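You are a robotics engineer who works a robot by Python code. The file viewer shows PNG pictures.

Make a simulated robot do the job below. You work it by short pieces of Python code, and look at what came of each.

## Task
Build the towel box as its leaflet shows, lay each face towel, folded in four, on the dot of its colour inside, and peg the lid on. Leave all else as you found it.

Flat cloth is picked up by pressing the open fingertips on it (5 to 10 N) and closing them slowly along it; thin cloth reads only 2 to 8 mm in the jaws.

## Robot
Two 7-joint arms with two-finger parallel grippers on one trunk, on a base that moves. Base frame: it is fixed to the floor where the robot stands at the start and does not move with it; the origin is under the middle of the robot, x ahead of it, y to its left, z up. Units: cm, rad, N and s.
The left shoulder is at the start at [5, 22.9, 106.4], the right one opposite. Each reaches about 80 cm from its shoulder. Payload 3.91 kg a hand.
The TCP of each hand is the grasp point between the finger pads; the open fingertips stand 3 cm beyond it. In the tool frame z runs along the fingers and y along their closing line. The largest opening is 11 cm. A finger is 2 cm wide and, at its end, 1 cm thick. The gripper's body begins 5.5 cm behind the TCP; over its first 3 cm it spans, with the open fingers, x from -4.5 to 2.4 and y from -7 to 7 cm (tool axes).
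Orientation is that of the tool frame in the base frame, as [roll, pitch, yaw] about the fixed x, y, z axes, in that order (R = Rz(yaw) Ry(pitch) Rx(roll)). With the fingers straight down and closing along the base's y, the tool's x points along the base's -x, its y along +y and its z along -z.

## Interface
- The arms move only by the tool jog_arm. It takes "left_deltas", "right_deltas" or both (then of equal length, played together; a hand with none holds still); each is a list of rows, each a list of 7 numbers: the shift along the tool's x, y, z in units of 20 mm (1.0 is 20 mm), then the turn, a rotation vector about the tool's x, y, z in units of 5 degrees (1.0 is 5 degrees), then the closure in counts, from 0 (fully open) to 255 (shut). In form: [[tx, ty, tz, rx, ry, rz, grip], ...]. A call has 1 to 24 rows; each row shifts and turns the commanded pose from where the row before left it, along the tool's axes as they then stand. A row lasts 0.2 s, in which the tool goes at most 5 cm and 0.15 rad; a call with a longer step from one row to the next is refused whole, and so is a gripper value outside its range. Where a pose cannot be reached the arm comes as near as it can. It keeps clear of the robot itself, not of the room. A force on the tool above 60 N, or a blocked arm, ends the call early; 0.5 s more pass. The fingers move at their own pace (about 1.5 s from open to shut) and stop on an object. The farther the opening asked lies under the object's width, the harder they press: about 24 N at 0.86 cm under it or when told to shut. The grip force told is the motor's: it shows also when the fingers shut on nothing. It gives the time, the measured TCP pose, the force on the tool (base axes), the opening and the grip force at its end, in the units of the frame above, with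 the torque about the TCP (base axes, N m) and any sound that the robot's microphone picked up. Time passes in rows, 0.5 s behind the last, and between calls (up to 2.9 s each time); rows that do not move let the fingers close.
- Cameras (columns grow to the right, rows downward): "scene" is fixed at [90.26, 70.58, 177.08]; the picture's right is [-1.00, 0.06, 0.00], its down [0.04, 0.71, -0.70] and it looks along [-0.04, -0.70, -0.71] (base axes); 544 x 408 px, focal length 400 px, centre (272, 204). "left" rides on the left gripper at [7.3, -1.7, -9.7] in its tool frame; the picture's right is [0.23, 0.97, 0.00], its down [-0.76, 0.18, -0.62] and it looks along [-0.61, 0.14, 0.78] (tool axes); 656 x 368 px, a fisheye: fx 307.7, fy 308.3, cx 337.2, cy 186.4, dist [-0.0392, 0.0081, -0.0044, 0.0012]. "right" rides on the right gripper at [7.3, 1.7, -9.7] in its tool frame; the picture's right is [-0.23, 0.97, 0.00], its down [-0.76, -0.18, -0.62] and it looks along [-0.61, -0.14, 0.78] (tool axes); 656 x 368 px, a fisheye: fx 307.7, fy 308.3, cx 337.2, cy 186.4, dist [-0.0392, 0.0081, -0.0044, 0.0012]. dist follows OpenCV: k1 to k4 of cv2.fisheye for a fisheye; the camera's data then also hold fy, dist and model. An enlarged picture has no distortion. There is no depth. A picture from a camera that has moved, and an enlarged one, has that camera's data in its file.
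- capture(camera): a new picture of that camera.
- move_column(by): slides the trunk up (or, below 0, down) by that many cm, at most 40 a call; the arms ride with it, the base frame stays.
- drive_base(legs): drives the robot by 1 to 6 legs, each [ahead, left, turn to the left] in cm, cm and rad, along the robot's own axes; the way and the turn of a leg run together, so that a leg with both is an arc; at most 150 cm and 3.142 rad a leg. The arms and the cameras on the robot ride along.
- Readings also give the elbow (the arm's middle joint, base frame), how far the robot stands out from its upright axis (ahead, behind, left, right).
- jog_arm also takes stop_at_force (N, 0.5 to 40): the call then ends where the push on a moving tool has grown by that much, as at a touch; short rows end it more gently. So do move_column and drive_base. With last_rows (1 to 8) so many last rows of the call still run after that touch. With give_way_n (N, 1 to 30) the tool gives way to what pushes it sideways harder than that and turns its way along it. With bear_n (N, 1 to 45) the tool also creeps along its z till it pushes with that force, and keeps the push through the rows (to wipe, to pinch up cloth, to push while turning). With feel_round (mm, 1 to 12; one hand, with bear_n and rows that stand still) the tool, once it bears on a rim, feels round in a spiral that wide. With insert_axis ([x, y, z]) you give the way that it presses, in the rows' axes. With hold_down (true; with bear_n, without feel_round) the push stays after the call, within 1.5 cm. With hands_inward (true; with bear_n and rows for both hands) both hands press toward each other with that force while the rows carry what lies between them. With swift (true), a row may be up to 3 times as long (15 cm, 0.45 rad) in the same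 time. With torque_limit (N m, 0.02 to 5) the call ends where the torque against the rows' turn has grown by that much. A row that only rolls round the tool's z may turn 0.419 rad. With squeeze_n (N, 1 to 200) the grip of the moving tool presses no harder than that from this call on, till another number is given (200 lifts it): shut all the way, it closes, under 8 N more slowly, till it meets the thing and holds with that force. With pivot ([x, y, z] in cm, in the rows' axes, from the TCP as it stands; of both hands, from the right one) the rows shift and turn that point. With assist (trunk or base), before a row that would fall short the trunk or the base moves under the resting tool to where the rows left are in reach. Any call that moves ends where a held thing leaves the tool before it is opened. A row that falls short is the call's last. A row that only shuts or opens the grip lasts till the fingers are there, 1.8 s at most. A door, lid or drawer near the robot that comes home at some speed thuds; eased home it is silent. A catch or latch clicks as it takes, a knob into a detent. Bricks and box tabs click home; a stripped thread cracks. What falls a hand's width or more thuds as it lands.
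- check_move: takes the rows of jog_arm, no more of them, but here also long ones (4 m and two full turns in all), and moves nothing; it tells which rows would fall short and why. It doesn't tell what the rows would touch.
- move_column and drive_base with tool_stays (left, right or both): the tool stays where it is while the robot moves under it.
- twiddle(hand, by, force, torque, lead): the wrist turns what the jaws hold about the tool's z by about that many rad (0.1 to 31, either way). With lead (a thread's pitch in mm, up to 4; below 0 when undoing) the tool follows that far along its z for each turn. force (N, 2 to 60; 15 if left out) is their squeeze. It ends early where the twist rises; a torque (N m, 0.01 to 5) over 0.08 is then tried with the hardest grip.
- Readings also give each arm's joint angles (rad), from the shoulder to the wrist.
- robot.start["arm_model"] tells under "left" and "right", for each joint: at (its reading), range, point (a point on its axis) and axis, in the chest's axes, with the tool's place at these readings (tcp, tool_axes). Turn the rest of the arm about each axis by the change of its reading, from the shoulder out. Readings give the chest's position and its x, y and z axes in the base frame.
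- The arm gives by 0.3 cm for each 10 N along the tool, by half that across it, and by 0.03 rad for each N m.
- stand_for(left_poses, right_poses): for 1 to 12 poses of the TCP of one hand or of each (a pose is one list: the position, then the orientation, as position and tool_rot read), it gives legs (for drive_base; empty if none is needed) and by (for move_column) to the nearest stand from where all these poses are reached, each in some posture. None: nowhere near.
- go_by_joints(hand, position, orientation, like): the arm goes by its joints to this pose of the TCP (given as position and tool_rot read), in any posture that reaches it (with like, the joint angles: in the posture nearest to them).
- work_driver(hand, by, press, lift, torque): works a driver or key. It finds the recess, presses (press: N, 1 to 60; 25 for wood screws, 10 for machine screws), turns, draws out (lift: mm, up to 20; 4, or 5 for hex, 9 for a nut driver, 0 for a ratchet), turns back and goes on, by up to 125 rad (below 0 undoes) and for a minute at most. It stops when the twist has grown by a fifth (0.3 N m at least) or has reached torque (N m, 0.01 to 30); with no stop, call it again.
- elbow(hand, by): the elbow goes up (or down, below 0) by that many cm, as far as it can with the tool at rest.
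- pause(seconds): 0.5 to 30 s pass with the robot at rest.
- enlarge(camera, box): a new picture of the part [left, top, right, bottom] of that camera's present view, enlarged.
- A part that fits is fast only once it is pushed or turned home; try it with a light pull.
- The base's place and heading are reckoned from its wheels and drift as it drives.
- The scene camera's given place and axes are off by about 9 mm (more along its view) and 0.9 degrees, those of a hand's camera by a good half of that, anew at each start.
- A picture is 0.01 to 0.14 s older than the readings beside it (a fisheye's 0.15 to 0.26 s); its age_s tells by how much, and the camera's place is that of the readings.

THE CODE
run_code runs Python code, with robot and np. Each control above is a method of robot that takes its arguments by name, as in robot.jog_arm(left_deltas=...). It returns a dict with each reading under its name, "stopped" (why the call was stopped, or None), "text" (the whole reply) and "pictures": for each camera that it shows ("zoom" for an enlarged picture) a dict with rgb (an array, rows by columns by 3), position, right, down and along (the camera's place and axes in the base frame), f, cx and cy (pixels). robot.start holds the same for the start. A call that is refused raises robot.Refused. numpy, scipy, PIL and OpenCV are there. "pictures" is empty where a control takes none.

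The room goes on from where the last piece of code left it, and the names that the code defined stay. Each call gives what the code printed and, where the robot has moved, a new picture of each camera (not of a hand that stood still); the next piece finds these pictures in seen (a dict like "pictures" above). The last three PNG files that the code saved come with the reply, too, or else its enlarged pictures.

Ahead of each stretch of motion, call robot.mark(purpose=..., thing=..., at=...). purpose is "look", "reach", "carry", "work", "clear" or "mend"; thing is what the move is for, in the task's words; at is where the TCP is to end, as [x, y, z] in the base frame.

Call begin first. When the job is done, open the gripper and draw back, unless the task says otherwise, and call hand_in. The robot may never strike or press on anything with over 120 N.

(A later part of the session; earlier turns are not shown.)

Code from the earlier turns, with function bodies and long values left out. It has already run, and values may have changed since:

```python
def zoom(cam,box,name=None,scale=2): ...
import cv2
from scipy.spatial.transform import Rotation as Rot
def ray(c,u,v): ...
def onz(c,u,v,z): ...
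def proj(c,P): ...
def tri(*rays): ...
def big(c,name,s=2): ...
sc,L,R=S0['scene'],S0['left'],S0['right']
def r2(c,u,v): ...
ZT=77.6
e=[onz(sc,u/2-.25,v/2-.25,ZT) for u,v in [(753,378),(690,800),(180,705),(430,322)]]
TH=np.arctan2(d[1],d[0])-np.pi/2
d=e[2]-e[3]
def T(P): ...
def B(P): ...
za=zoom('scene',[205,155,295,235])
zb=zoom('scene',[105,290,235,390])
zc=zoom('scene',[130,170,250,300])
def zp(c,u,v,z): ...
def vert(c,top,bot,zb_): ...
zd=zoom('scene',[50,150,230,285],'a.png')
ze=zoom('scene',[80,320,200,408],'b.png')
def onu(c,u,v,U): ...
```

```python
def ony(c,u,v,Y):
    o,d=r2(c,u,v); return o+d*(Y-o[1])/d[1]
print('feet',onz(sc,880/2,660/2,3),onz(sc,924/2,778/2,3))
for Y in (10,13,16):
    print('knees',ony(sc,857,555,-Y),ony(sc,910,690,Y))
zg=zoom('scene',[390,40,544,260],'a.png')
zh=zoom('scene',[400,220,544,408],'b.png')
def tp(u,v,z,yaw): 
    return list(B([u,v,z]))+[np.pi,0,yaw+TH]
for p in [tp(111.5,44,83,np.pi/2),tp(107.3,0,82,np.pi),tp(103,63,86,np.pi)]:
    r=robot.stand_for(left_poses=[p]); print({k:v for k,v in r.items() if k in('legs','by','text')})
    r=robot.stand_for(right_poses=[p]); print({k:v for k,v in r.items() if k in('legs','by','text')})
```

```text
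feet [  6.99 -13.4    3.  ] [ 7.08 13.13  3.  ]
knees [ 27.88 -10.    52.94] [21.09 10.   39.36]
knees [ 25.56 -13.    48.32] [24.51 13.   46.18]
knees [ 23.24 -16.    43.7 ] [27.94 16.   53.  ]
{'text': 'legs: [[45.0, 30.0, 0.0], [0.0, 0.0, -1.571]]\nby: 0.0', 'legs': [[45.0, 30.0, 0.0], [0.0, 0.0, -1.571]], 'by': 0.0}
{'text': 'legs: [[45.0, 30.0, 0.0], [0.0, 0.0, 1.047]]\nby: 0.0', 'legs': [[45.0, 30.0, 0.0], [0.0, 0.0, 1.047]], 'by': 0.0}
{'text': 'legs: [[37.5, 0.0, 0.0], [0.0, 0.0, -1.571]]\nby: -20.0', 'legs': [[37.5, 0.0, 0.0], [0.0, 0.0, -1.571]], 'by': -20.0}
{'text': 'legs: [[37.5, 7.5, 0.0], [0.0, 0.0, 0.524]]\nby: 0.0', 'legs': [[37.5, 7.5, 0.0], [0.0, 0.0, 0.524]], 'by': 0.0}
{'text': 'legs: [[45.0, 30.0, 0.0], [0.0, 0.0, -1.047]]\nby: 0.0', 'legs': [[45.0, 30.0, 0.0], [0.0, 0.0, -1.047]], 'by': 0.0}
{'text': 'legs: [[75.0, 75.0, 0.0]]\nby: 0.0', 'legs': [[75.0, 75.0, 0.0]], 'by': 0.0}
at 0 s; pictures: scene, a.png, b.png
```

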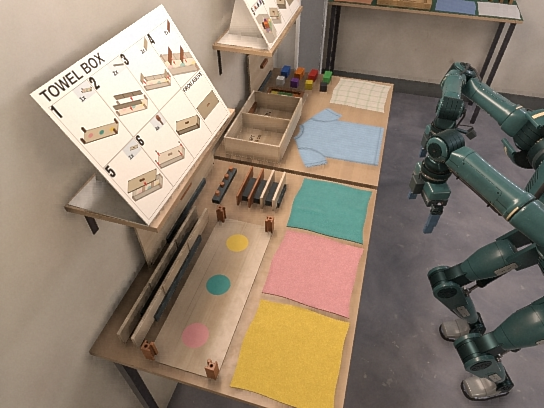

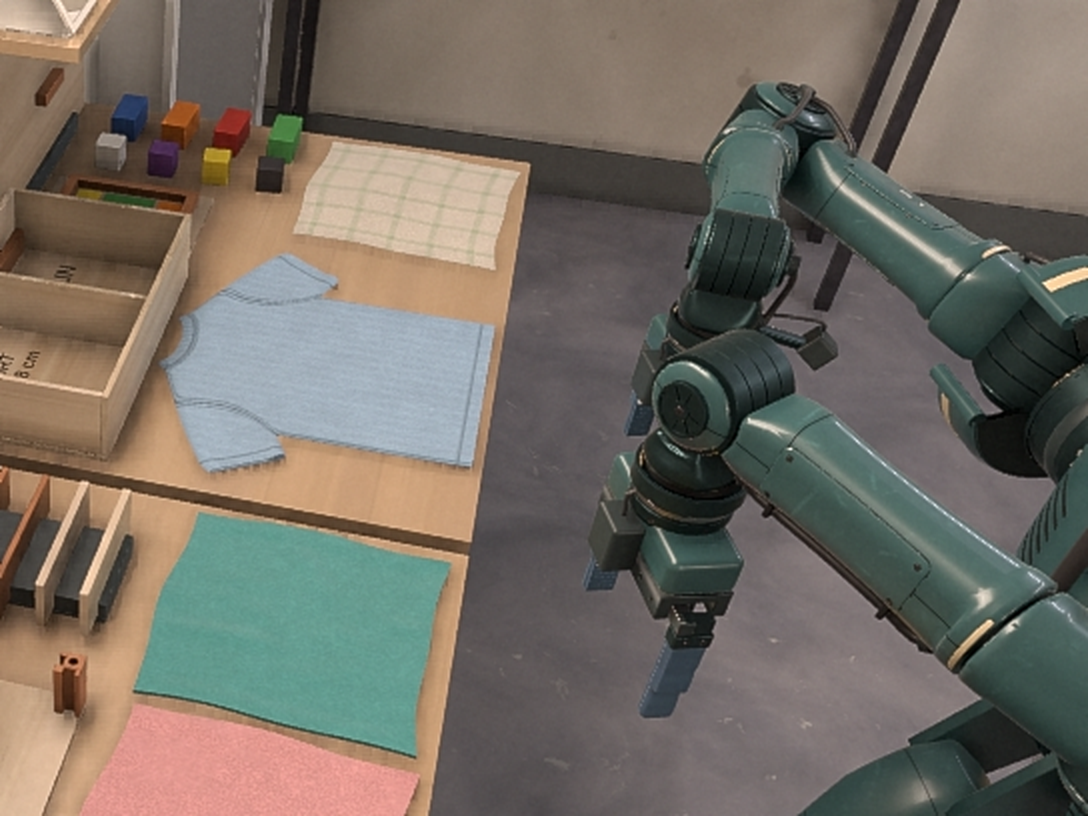

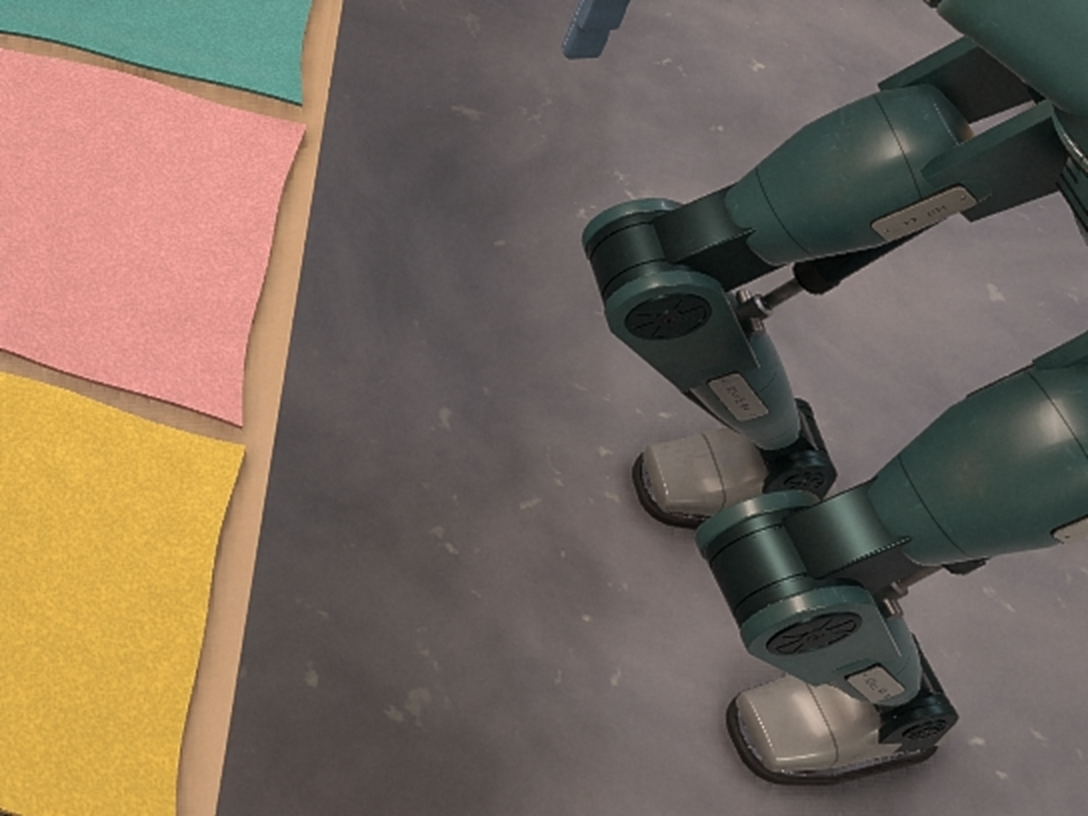

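```python
p1=zoom('scene',[133,334,173,364],'a.png')
p2=zoom('scene',[192,354,232,384],'b.png')
p3=zoom('scene',[208,195,282,245],'c.png')
for p in (p1,p2,p3): print(p['f'],p['cx'],p['cy'],p['rgb'].shape)
```

```text
5436.5 1890.4 -1768.0 (408, 544, 3)
5436.5 1088.0 -2040.0 (408, 544, 3)
2938.6 470.5 86.4 (408, 544, 3)
at 0 s; pictures: a.png, b.png, c.png
```

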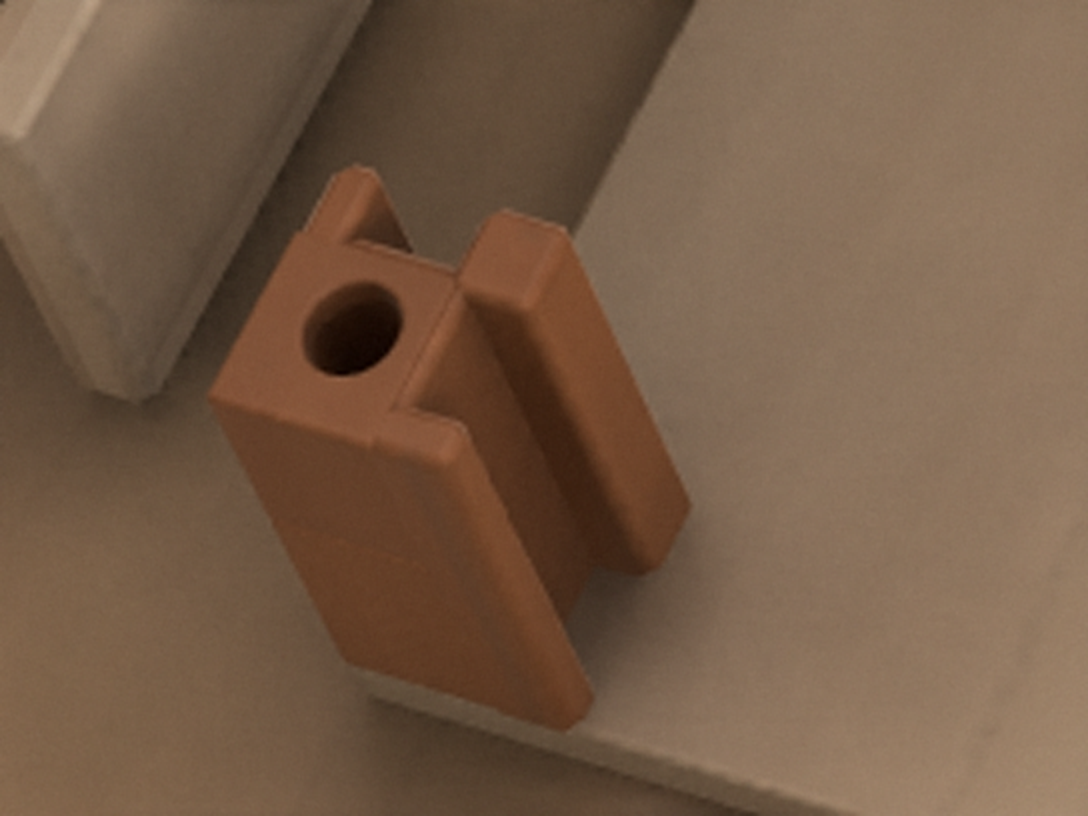

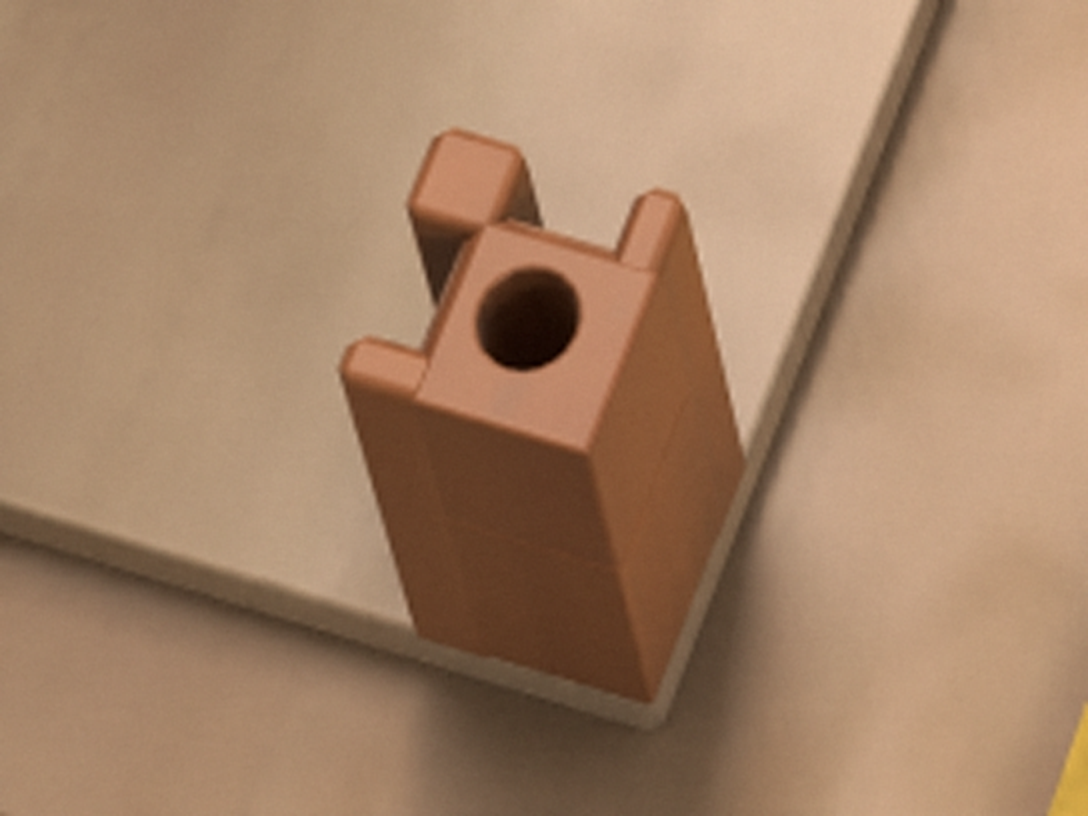

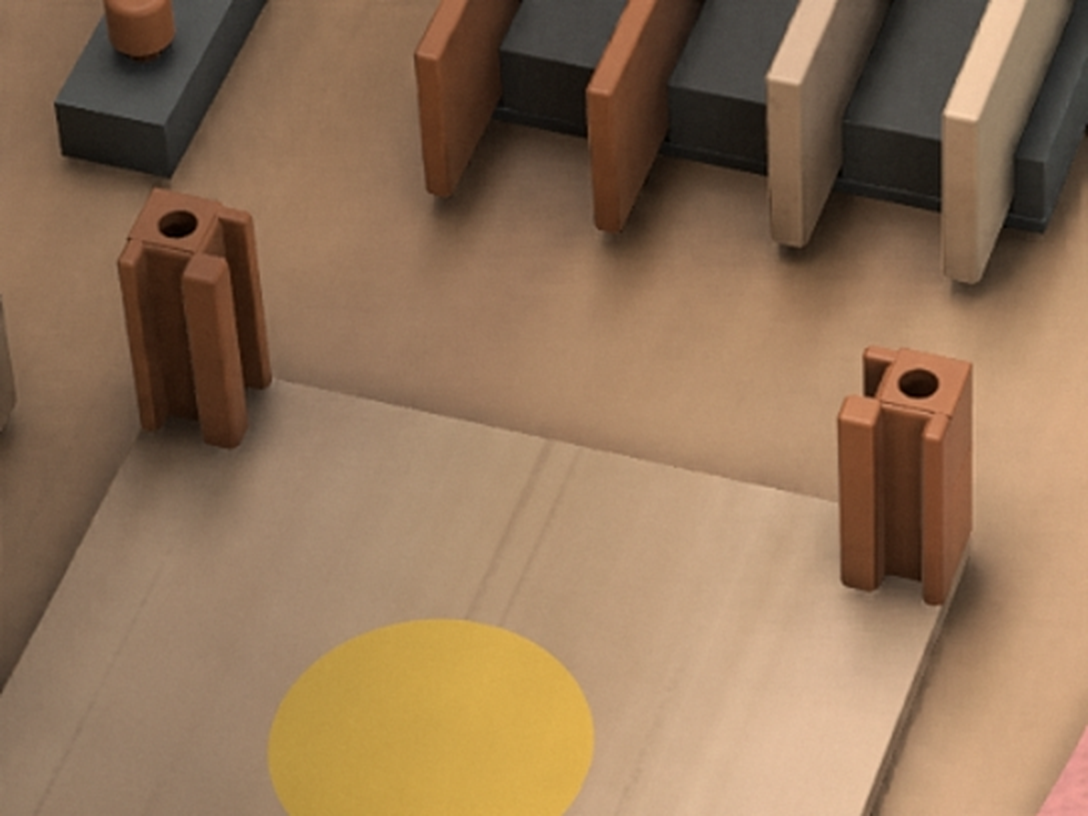

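```python
def r2(c,u,v): return ray(c,u/2,v/2)
def zp(c,u,v,z): return T(onz(c,u/2,v/2,z))
def vert(c,top,bot,zb_):
    P=onz(c,bot[0]/2,bot[1]/2,zb_); o,d=r2(c,*top)
    t=((P-o)[:2]@d[:2])/(d[:2]@d[:2]); Q=o+t*d
    return T(P),T(Q)
TH=np.radians(-19.217-0.44)
print(vert(p2,(587,448),(651,702),ZT+.6), vert(p2,(651,704),(656,730),ZT))
ZP=83.8
print('holes',zp(p1,353,328,ZP),zp(p2,528,318,ZP),zp(p3,177,224,ZP),zp(p3,918,383,ZP))
print('NL post',[zp(p2,u,v,ZP) for u,v in [(587,450),(655,268),(615,262),(505,222),(420,398),(430,355),(470,232),(340,375),(683,197),(640,195),(522,150),(442,128),(408,205)]])
AM=robot.start['arm_model']
def fk(hand,q):
    m=AM[hand]; Rm=np.eye(3); t=np.zeros(3); pts=[];axs=[]
    for i in range(7):
        p=Rm@np.array(m['point'][i])+t; a=Rm@np.array(m['axis'][i]); a/=np.linalg.norm(a)
        pts.append(p);axs.append(a)
        Ri=Rot.from_rotvec(a*(q[i]-m['at'][i])).as_matrix()
        Rm=Ri@Rm; t=Ri@(t-p)+p
    return Rm@np.array(m['tcp'])+t, Rm@np.array(m['tool_axes']).T, np.array(pts), np.array(axs)
def ik(hand,P,Rt,q0,iters=80,margin=0.05):
    rg=np.array(AM[hand]['range']); q=np.array(q0,float)
    for it in range(iters):
        p,Rc,pts,axs=fk(hand,q)
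        e=np.r_[(P-p)/30,Rot.from_matrix(Rt@Rc.T).as_rotvec()]
        if np.abs(e).max()<3e-4: break
        J=np.vstack([np.cross(axs,p-pts).T/30,axs.T])
        free=np.ones(7,bool)
        for k in range(3):
            Jf=J*free
            dq=Jf.T@np.linalg.solve(Jf@Jf.T+2e-3*np.eye(6),e)
            bad=((q<=rg[:,0]+margin+1e-6)&(dq<0))|((q>=rg[:,1]-margin-1e-6)&(dq>0))
            if not bad.any(): break
            free&=~bad
        n=np.abs(dq).max()
        if n>0.4: dq*=0.4/n
        q=np.clip(q+dq,rg[:,0]+margin,rg[:,1]-margin)
    p,Rc,pts,axs=fk(hand,q)
    return q,np.linalg.norm(P-p),np.linalg.norm(Rot.from_matrix(Rt@Rc.T).as_rotvec())
for h in('left','right'):
    p,Rc,pts,axs=fk(h,AM[h]['at']); print(p,np.linalg.norm(pts[3]-pts[1]),np.linalg.norm(pts[5]-pts[3]),np.linalg.norm(p-pts[5]))
    q=np.zeros(7); p,Rc,pts,axs=fk(h,q); print(p,Rc,pts,axs)
```

```text
(array([84.83, 64.73, 78.2 ]), array([84.82, 64.72, 83.79])) (array([84.83, 64.75, 77.6 ]), array([84.82, 64.74, 78.19]))
holes [102.78  63.86  83.8 ] [85.72 63.83 83.8 ] [102.78  15.2   83.8 ] [85.75 15.15 83.8 ]
NL post [array([84.81, 64.74, 83.8 ]), array([84.84, 63.12, 83.8 ]), array([85.19, 63.17, 83.8 ]), array([86.23, 63.11, 83.8 ]), array([86.35, 64.73, 83.8 ]), array([86.41, 64.36, 83.8 ]), array([86.49, 63.28, 83.8 ]), array([87.08, 64.74, 83.8 ]), array([84.84, 62.47, 83.8 ]), array([85.2 , 62.56, 83.8 ]), array([86.34, 62.48, 83.8 ]), array([87.08, 62.5 , 83.8 ]), array([87.1 , 63.21, 83.8 ])]
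[47.86  2.62 -1.29] 31.060962638012363 30.066108827049764 19.000389469692458
[  4.98  22.89 -80.  ] [[-1. -0. -0.]
 [-0.  1. -0.]
 [ 0. -0. -1.]] [[  5.    16.46   0.  ]
 [  5.    22.9    0.  ]
 [  5.    22.9   -9.3 ]
 [  7.    22.9  -31.  ]
 [  4.99  22.9  -40.59]
 [  4.99  22.9  -61.  ]
 [  4.99  22.9  -66.5 ]] [[ 0. -1.  0.]
 [ 1.  0.  0.]
 [-0. -0.  1.]
 [ 0. -1.  0.]
 [ 0.  0.  1.]
 [ 0. -1.  0.]
 [ 0.  0.  1.]]
[ 33.96 -23.98  -9.13] 31.061677353291792 30.060227876714446 19.00032104991913
[  5.01 -22.89 -79.99] [[-1. -0.  0.]
 [-0.  1.  0.]
 [-0.  0. -1.]] [[  5.   -16.46   0.  ]
 [  5.   -22.9    0.  ]
 [  5.   -22.9   -9.3 ]
 [  7.   -22.9  -31.  ]
 [  5.01 -22.89 -40.59]
 [  5.   -22.89 -60.99]
 [  5.   -22.89 -66.49]] [[ 0. -1.  0.]
 [-1.  0. -0.]
 [ 0.  0. -1.]
 [ 0. -1. -0.]
 [ 0.  0. -1.]
 [ 0. -1. -0.]
 [ 0.  0. -1.]]
at 0 s; pictures: none, as the robot has not moved
```

```python
import time
print('furniture',T(onz(L,1020/2,470/2,0)),T(onz(L,1200/2,290/2,0)))
def tp(u,v,z,yaw): return [float(x) for x in B([u,v,z])]+[np.pi,0,float(yaw+TH)]
def stand(r):
    if not r.get('legs'): return r['text']
    x=y=h=0
    x,y,h=0.34,-0.32,0
    for a,l,t in r['legs']:
        x+=a*np.cos(h)-l*np.sin(h); y+=a*np.sin(h)+l*np.cos(h); h+=t
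    return T([x,y,0])[:2],round(np.degrees(h-TH)),r['by']
t0=time.time()
for v in (10,20,30):
  for u in (108,111,114,117,120):
    try:
        r=robot.stand_for(right_poses=[tp(u,v,84,np.pi/2)]); print(u,v,stand(r))
    except Exception as ex: print(u,v,ex)
print(time.time()-t0)
for u in (96,99,102,105,108):
    r=robot.stand_for(right_poses=[tp(u,3,84,np.pi)],left_poses=[tp(u,49,84,np.pi)]); print(u,stand(r))
```

```text
furniture [ 87.72 178.36  -0.  ] [  4.13 177.91   0.  ]
108 10 (array([33.22, 19.49]), 50, 0.0)
111 10 (array([33.22, 19.49]), 50, 0.0)
114 10 (array([35.74, 12.43]), 80, -20.0)
117 10 legs: None
by: None
120 10 legs: None
by: None
108 20 (array([33.22, 19.49]), 80, 0.0)
111 20 (array([33.22, 19.49]), 80, 0.0)
114 20 (array([33.22, 19.49]), 80, 0.0)
117 20 legs: None
by: None
120 20 legs: None
by: None
108 30 (array([33.22, 19.49]), 80, 0.0)
111 30 (array([33.22, 19.49]), 80, 0.0)
114 30 legs: None
by: None
117 30 legs: None
by: None
120 30 legs: None
by: None
1.8567225933074951
96 (array([40.28, 22.01]), 5, 0.0)
99 (array([40.28, 22.01]), 5, 0.0)
102 legs: None
by: None
105 legs: None
by: None
108 legs: None
by: None
at 0 s; pictures: scene
```

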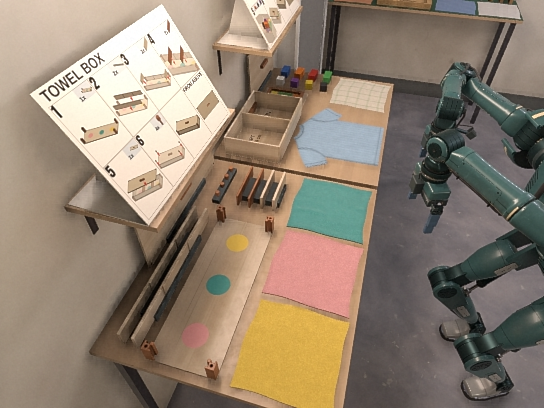

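```python
def rotz(a): return Rot.from_euler('z',a).as_matrix()
def probe(gx,gy,hd,z=86,reach=58.5):
    c=np.array([gx+0.34,gy-0.32,0]); Rz=rotz(np.radians(hd)); out={}
    for hand,s in(('left',1),('right',-1)):
        ps=[]
        for a in (-5,40,85):
            a=np.radians(a*s); p=c+Rz@np.array([5+reach*np.cos(a),s*22.9+reach*np.sin(a),z])
            ps.append([float(x) for x in p]+[np.pi,0,float(np.pi+a+np.radians(hd))])
        out[hand+'_poses']=ps
    r=robot.stand_for(**out)
    print('want',T(c)[:2],round(hd-np.degrees(TH)),'got',stand(r))
for g in [(37.5,7.5),(45,22.5),(45,15),(45,7.5),(52.5,22.5),(52.5,15)]:
    for hd in (-15,15,30,45):
        probe(*g,hd)
```

```text
want [33.22 19.49] 5 got legs: None
by: None
want [33.22 19.49] 35 got legs: None
by: None
want [33.22 19.49] 50 got legs: None
by: None
want [33.22 19.49] 65 got legs: None
by: None
want [35.24 36.14] 5 got legs: None
by: None
want [35.24 36.14] 35 got legs: None
by: None
want [35.24 36.14] 50 got legs: None
by: None
want [35.24 36.14] 65 got legs: None
by: None
want [37.76 29.08] 5 got legs: None
by: None
want [37.76 29.08] 35 got legs: None
by: None
want [37.76 29.08] 50 got legs: None
by: None
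want [37.76 29.08] 65 got legs: None
by: None
want [40.28 22.01] 5 got legs: None
by: None
want [40.28 22.01] 35 got legs: None
by: None
want [40.28 22.01] 50 got legs: None
by: None
want [40.28 22.01] 65 got legs: None
by: None
want [42.3  38.66] 5 got legs: None
by: None
want [42.3  38.66] 35 got legs: None
by: None
want [42.3  38.66] 50 got legs: None
by: None
want [42.3  38.66] 65 got legs: None
by: None
want [44.82 31.6 ] 5 got legs: None
by: None
want [44.82 31.6 ] 35 got legs: None
by: None
want [44.82 31.6 ] 50 got legs: None
by: None
want [44.82 31.6 ] 65 got legs: None
by: None
at 0 s; pictures: scene
```

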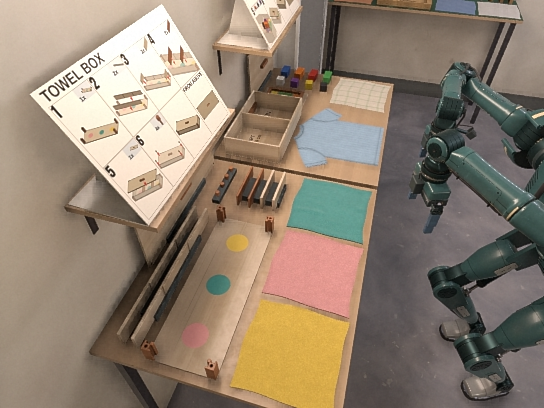

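```python
for reach in (57,55.5,54):
    print(reach); probe(37.5,7.5,30,reach=reach)
for g in [(45,22.5),(45,15),(45,7.5),(52.5,22.5),(52.5,15)]:
    for hd in (-15,15,30,45):
        probe(*g,hd,reach=55.5)
```

```text
57
want [33.22 19.49] 50 got (array([33.22, 19.49]), 50, 0.0)
55.5
want [33.22 19.49] 50 got (array([33.22, 19.49]), 50, 0.0)
54
want [33.22 19.49] 50 got (array([33.22, 19.49]), 50, 0.0)
want [35.24 36.14] 5 got (array([35.24, 36.14]), 5, 0.0)
want [35.24 36.14] 35 got legs: None
by: None
want [35.24 36.14] 50 got legs: None
by: None
want [35.24 36.14] 65 got legs: None
by: None
want [37.76 29.08] 5 got (array([37.76, 29.08]), 5, 0.0)
want [37.76 29.08] 35 got legs: None
by: None
want [37.76 29.08] 50 got legs: None
by: None
want [37.76 29.08] 65 got legs: None
by: None
want [40.28 22.01] 5 got (array([40.28, 22.01]), 5, 0.0)
want [40.28 22.01] 35 got legs: None
by: None
want [40.28 22.01] 50 got legs: None
by: None
want [40.28 22.01] 65 got legs: None
by: None
want [42.3  38.66] 5 got legs: None
by: None
want [42.3  38.66] 35 got legs: None
by: None
want [42.3  38.66] 50 got legs: None
by: None
want [42.3  38.66] 65 got legs: None
by: None
want [44.82 31.6 ] 5 got legs: None
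by: None
want [44.82 31.6 ] 35 got legs: None
by: None
want [44.82 31.6 ] 50 got legs: None
by: None
want [44.82 31.6 ] 65 got legs: None
by: None
at 0 s; pictures: scene
```

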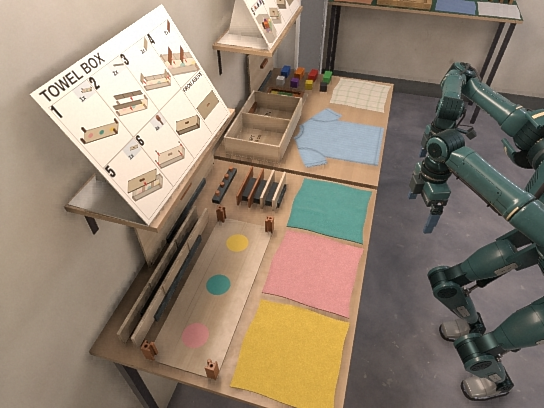

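```python
print('leg',T(onz(L,821/2,187/2,0)),T(onz(R,664/2,105/2,0)))
ST=dict(robot.start)
def upd(r):
    for k,v in r.items():
        if k not in('text','pictures'): ST[k]=v
    return r
def leg_to(xy,hd):
    x,y,h=ST['robot x, y, heading']
    t=hd-h; d=rotz(-h-t/2)[:2,:2]@(np.array(xy)-[x,y])
    if abs(t)>1e-3: d=d/(np.sin(t/2)/(t/2))
    return [float(d[0]),float(d[1]),float(t)]
tgt=B([32.5,31.5,0])[:2]; hd=np.radians(-57)+TH
lg=leg_to(tgt,hd); print(tgt,hd,lg)
at=np.r_[tgt,0]+rotz(hd)@np.array([47.5,2.9,105.1])
robot.mark(purpose='reach',thing='long wall of the towel box',at=[float(a) for a in at])
r=upd(robot.drive_base(legs=[lg])); print(r['text'])
```

```text
leg [58.15 62.95  0.  ] [ 58.84 -10.46   0.  ]
[41.2  18.73] -1.3379170447012934 [21.7836875715459, 43.46815016654607, -1.3359170447012934]
clock: 4.4
left_position: [55.0, -26.83, 105.08]
left_tool_rot: [3.14, -0.007, 1.803]
left_force: [-0.2, 0.1, 0.0]
left_moment: [-0.01, -0.02, 0.0]
left_opening: 10.99
left_grip_force: 0.0
left_joint angles: [2.019, 0.23, -1.658, 1.314, -1.147, 1.702, -2.051]
left_elbow: [76.21, -6.22, 119.51]
right_position: [25.88, -19.46, 97.25]
right_tool_rot: [3.141, 0.005, 1.812]
right_force: [-0.1, -0.1, 0.0]
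right_moment: [0.02, -0.01, 0.0]
right_opening: 10.99
right_grip_force: 0.0
right_joint angles: [1.916, 1.121, -1.588, 2.227, -1.276, 1.707, -2.021]
right_elbow: [-2.7, -11.4, 111.49]
trunk travel left (down, up): [-28.4, 21.9]
robot x, y, heading: [41.34, 19.26, -1.342]
stands out: [53.0, 30.0, 34.0, 56.0]
chest position: [41.34, 19.1, 106.39]
chest axes: [[0.2318, -0.9728, 0.0002], [0.9728, 0.2318, 0.0001], [-0.0002, 0.0002, 1.0]]
cut short: leg 1
at 4 s; pictures: scene, right, left
```

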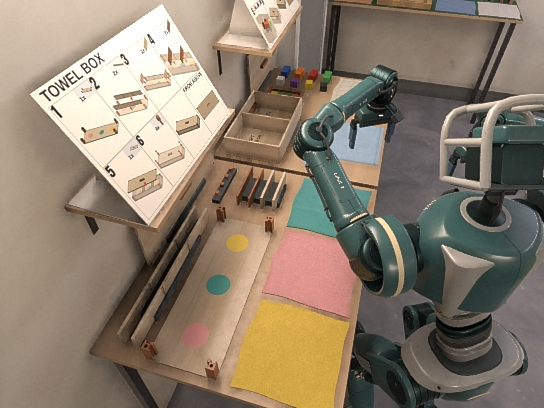

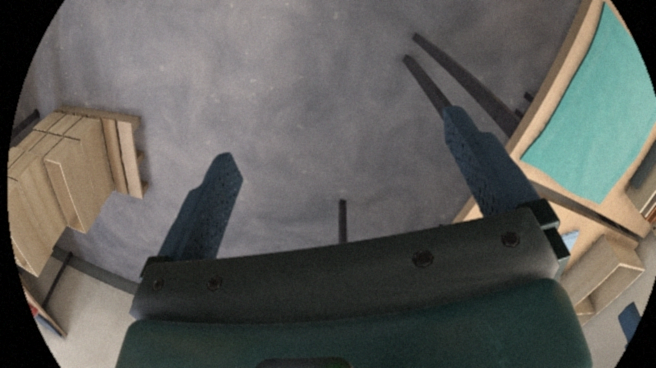

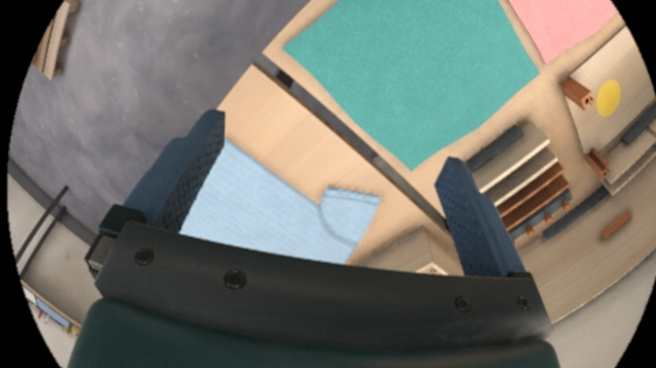

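```python
print(r['stopped'])
h1=zoom('left',[450,50,656,260],'a.png'); print({a:b for a,b in h1.items() if a!='rgb'})
s1=zoom('scene',[330,60,430,160],'b.png')
big(seen['left'],'c.png'); L1=seen['left']; ST1=dict(ST)
```

```text
None
{'position': array([ 51.71, -20.26, 114.92]), 'right': array([0.9 , 0.45, 0.  ]), 'down': array([ 0.35, -0.7 ,  0.62]), 'along': array([ 0.28, -0.55, -0.79]), 'f': 252.7, 'cx': 113.9, 'cy': 541.8, 'age_s': 0.177}
at 4 s; pictures: a.png, b.png, c.png
```

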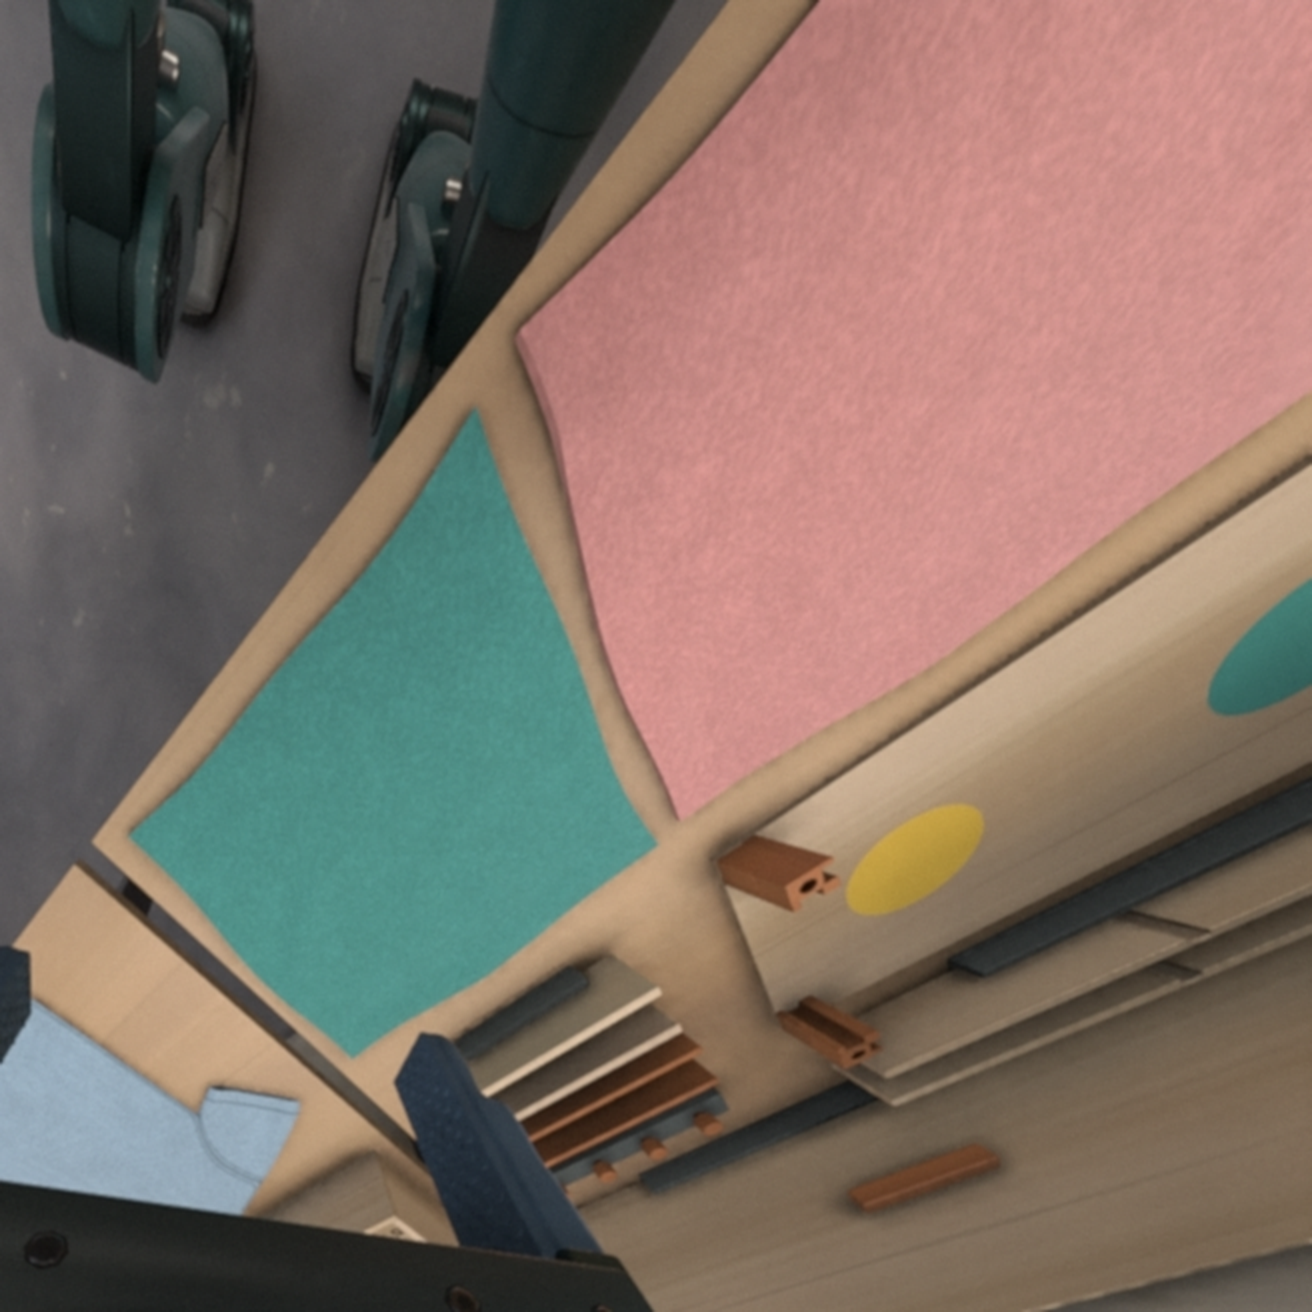

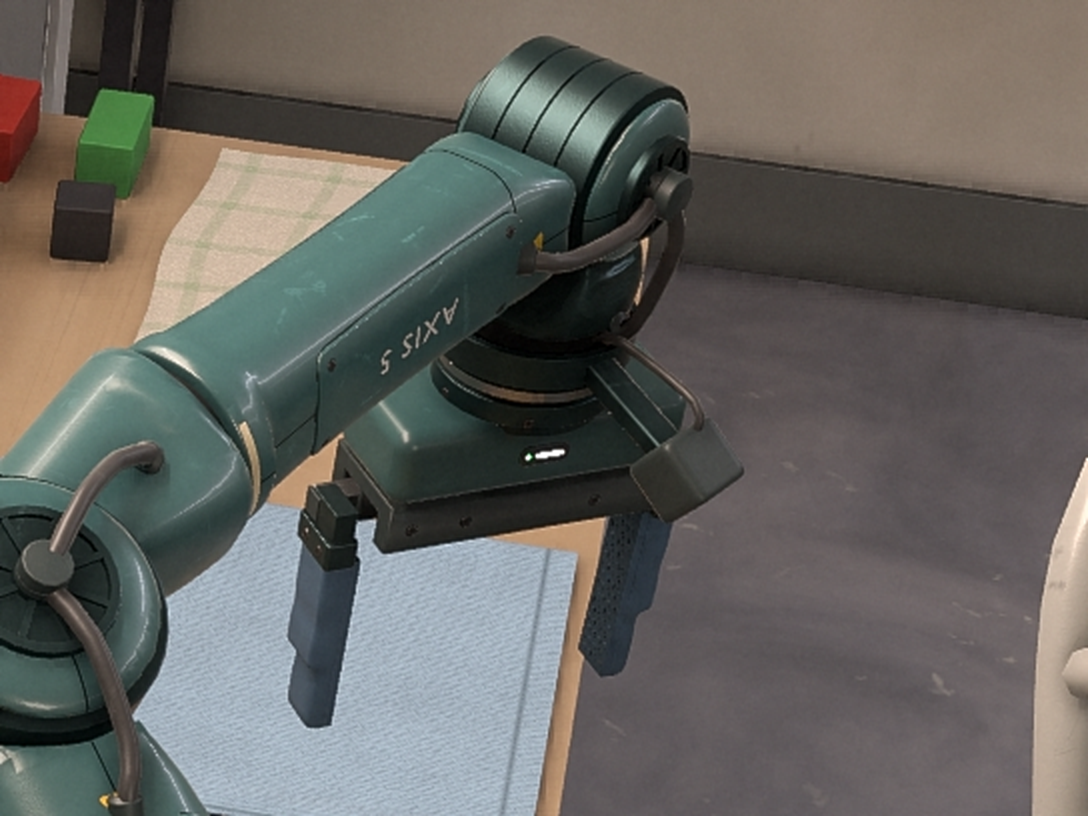

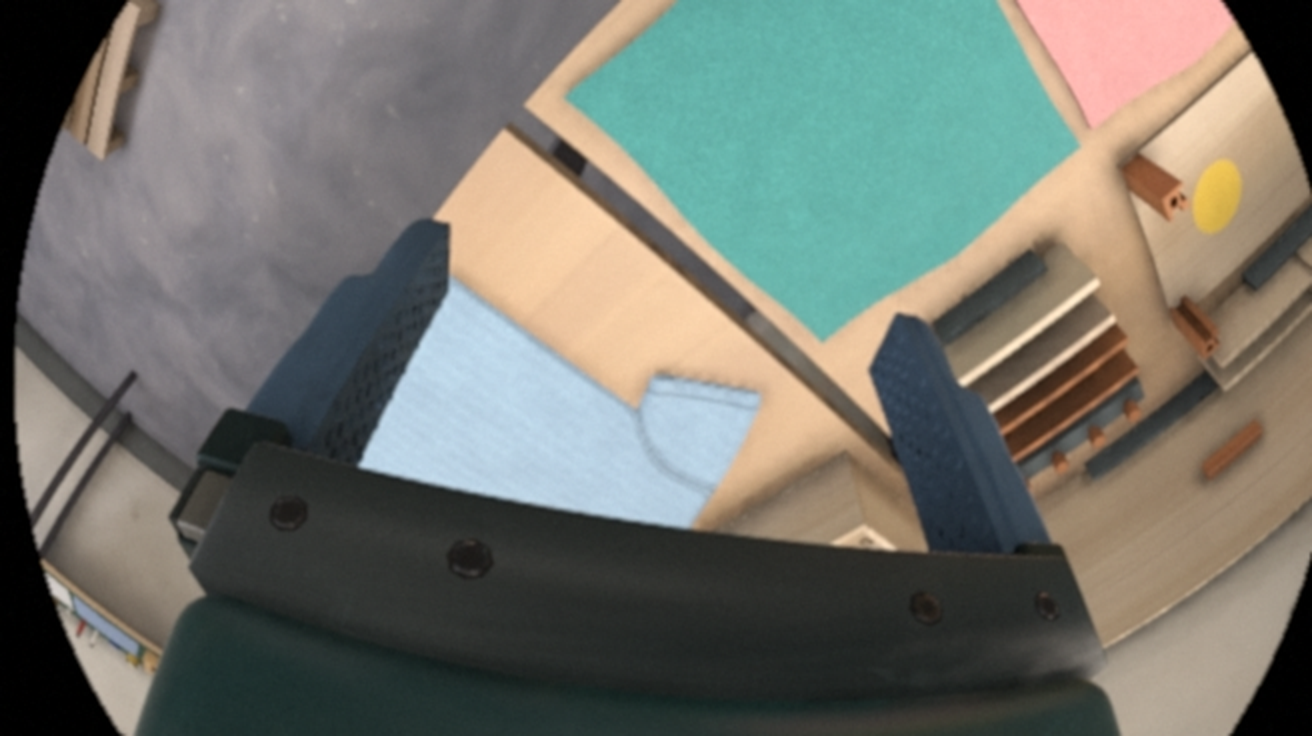

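```python
for n,(u,v,z) in dict(hNR=(809,886,83.8),hFR=(857,1054,83.8),yel=(912,862,78.2),tealNR=(130,834,77.9),tealNL=(476,407,77.9),tealFL=(657,845,77.9),tealFR=(354,1057,77.9),peg4=(711,1129,82)).items():
    print(n,zp(h1,u,v,z))
print([zp(sc,u,v,77.9) for u,v in [(744,381),(726,487),(574,452),(608,356)]])
h2=zoom('left',[550,65,630,145],'a.png',1)
h3=zoom('left',[510,130,630,250],'b.png',1)
s2=zoom('scene',[280,165,390,247],'c.png')
```

```text
hNR [86.64 17.05 83.8 ]
hFR [104.13  17.46  83.8 ]
yel [95.23 25.85 78.2 ]
tealNR [ 56.69 -11.74  77.9 ]
tealNL [56.24 13.44 77.9 ]
tealFL [82.02 13.59 77.9 ]
tealFR [ 82.28 -11.55  77.9 ]
peg4 [108.09   8.    82.  ]
[array([ 56.1 , -13.28,  77.9 ]), array([56.07, 12.09, 77.9 ]), array([81.08, 11.74, 77.9 ]), array([ 81.1 , -12.96,  77.9 ])]
at 4 s; pictures: a.png, b.png, c.png
```

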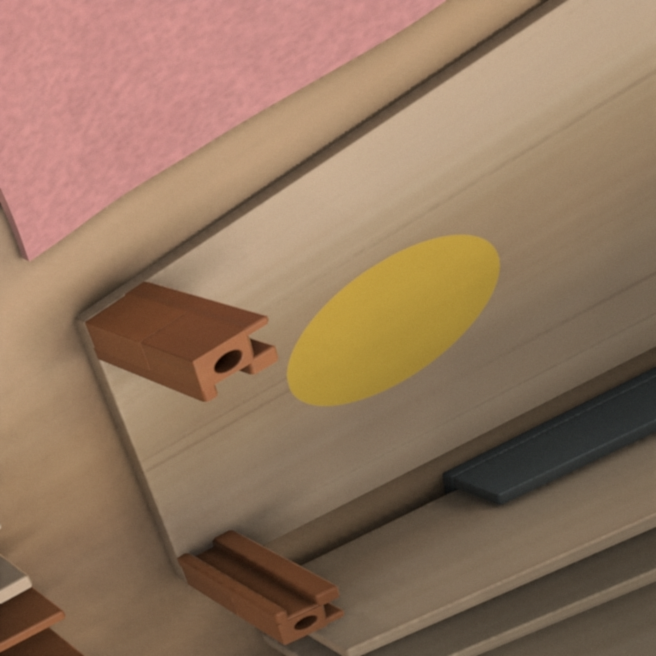

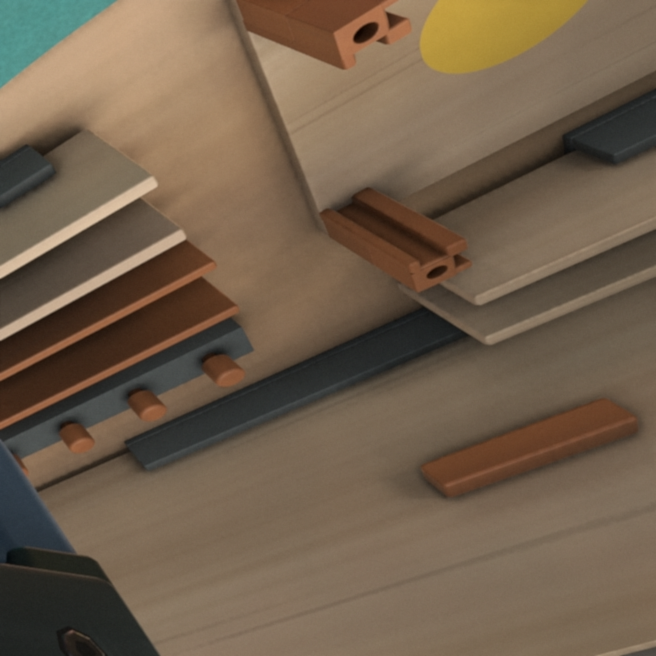

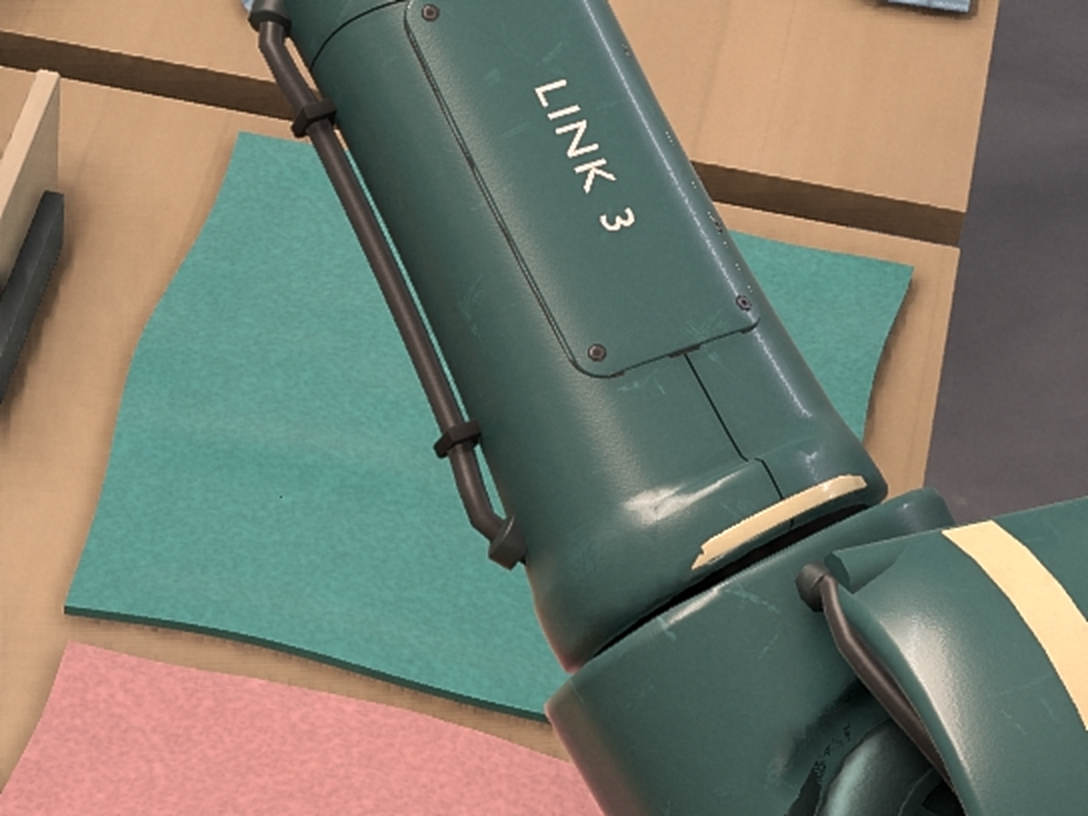

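```python
def camW(c):  # scene picture expressed in the table frame W
    d=dict(c); 
    for k in('position','right','down','along'): d[k]=T(c[k])
    return d
SW=camW(sc)
def szoom(P,half,name=None,scale=2):
    u,v=proj(SW,P); w=half*400/((np.array(P)-SW['position'])@SW['along']); 
    l,t,r_,b=u-w*4/3,v-w,u+w*4/3,v+w
    if l<0: r_-=l;l=0
    if r_>544: l-=r_-544;r_=544
    if t<0: b-=t;t=0
    if b>408: t-=b-408;b=408
    return camW(zoom('scene',[int(round(x)) for x in(l,t,r_,b)],name,scale))
def wz(c,u,v,z,s=2): return onz(c,u/s,v/s,z)
def blob(c,col,tol=40):
    im=c['rgb'].astype(float); ch=im/im.sum(2,keepdims=True).clip(1); cc=np.array(col,float)/sum(col)
    m=(np.linalg.norm(ch-cc,axis=2)<tol/1000).astype(np.uint8)
    m=cv2.morphologyEx(m,cv2.MORPH_OPEN,np.ones((3,3)))
    n,lab,st,ce=cv2.connectedComponentsWithStats(m); 
    return lab,st,ce
DOT={}
for n,P in dict(yel=(94.5,23.1,78.2),teal=(94.5,39.4,78.2),pink=(94.5,55.5,78.2)).items():
    c=szoom(P,6); col=c['rgb'][194:214,262:282].reshape(-1,3).mean(0)
    lab,st,ce=blob(c,col,35); m=(lab==lab[204,272]).astype(np.uint8)
    cn=max(cv2.findContours(m,cv2.RETR_EXTERNAL,cv2.CHAIN_APPROX_NONE)[0],key=len)[:,0]+0.5
    pts=np.array([onz(c,a,b,78.2)[:2] for a,b in cn]); el=cv2.fitEllipse(pts.astype(np.float32)); print(n,el); DOT[n]=np.array([*el[0],78.2])
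q1=szoom((109.5,62.5,81),5,'a.png'); q2=szoom((109,17,81),6,'b.png'); q3=szoom((113,14,88),7,'c.png')
```

```text
yel ((94.2911148071289, 23.276033401489258), (6.880802631378174, 6.923954010009766), 117.6250991821289)
teal ((94.30858612060547, 39.40510940551758), (6.834821701049805, 6.886109352111816), 120.63951873779297)
pink ((94.29622650146484, 55.574134826660156), (6.985930919647217, 6.995241165161133), 134.3360137939453)
at 4 s; pictures: a.png, b.png, c.png
```

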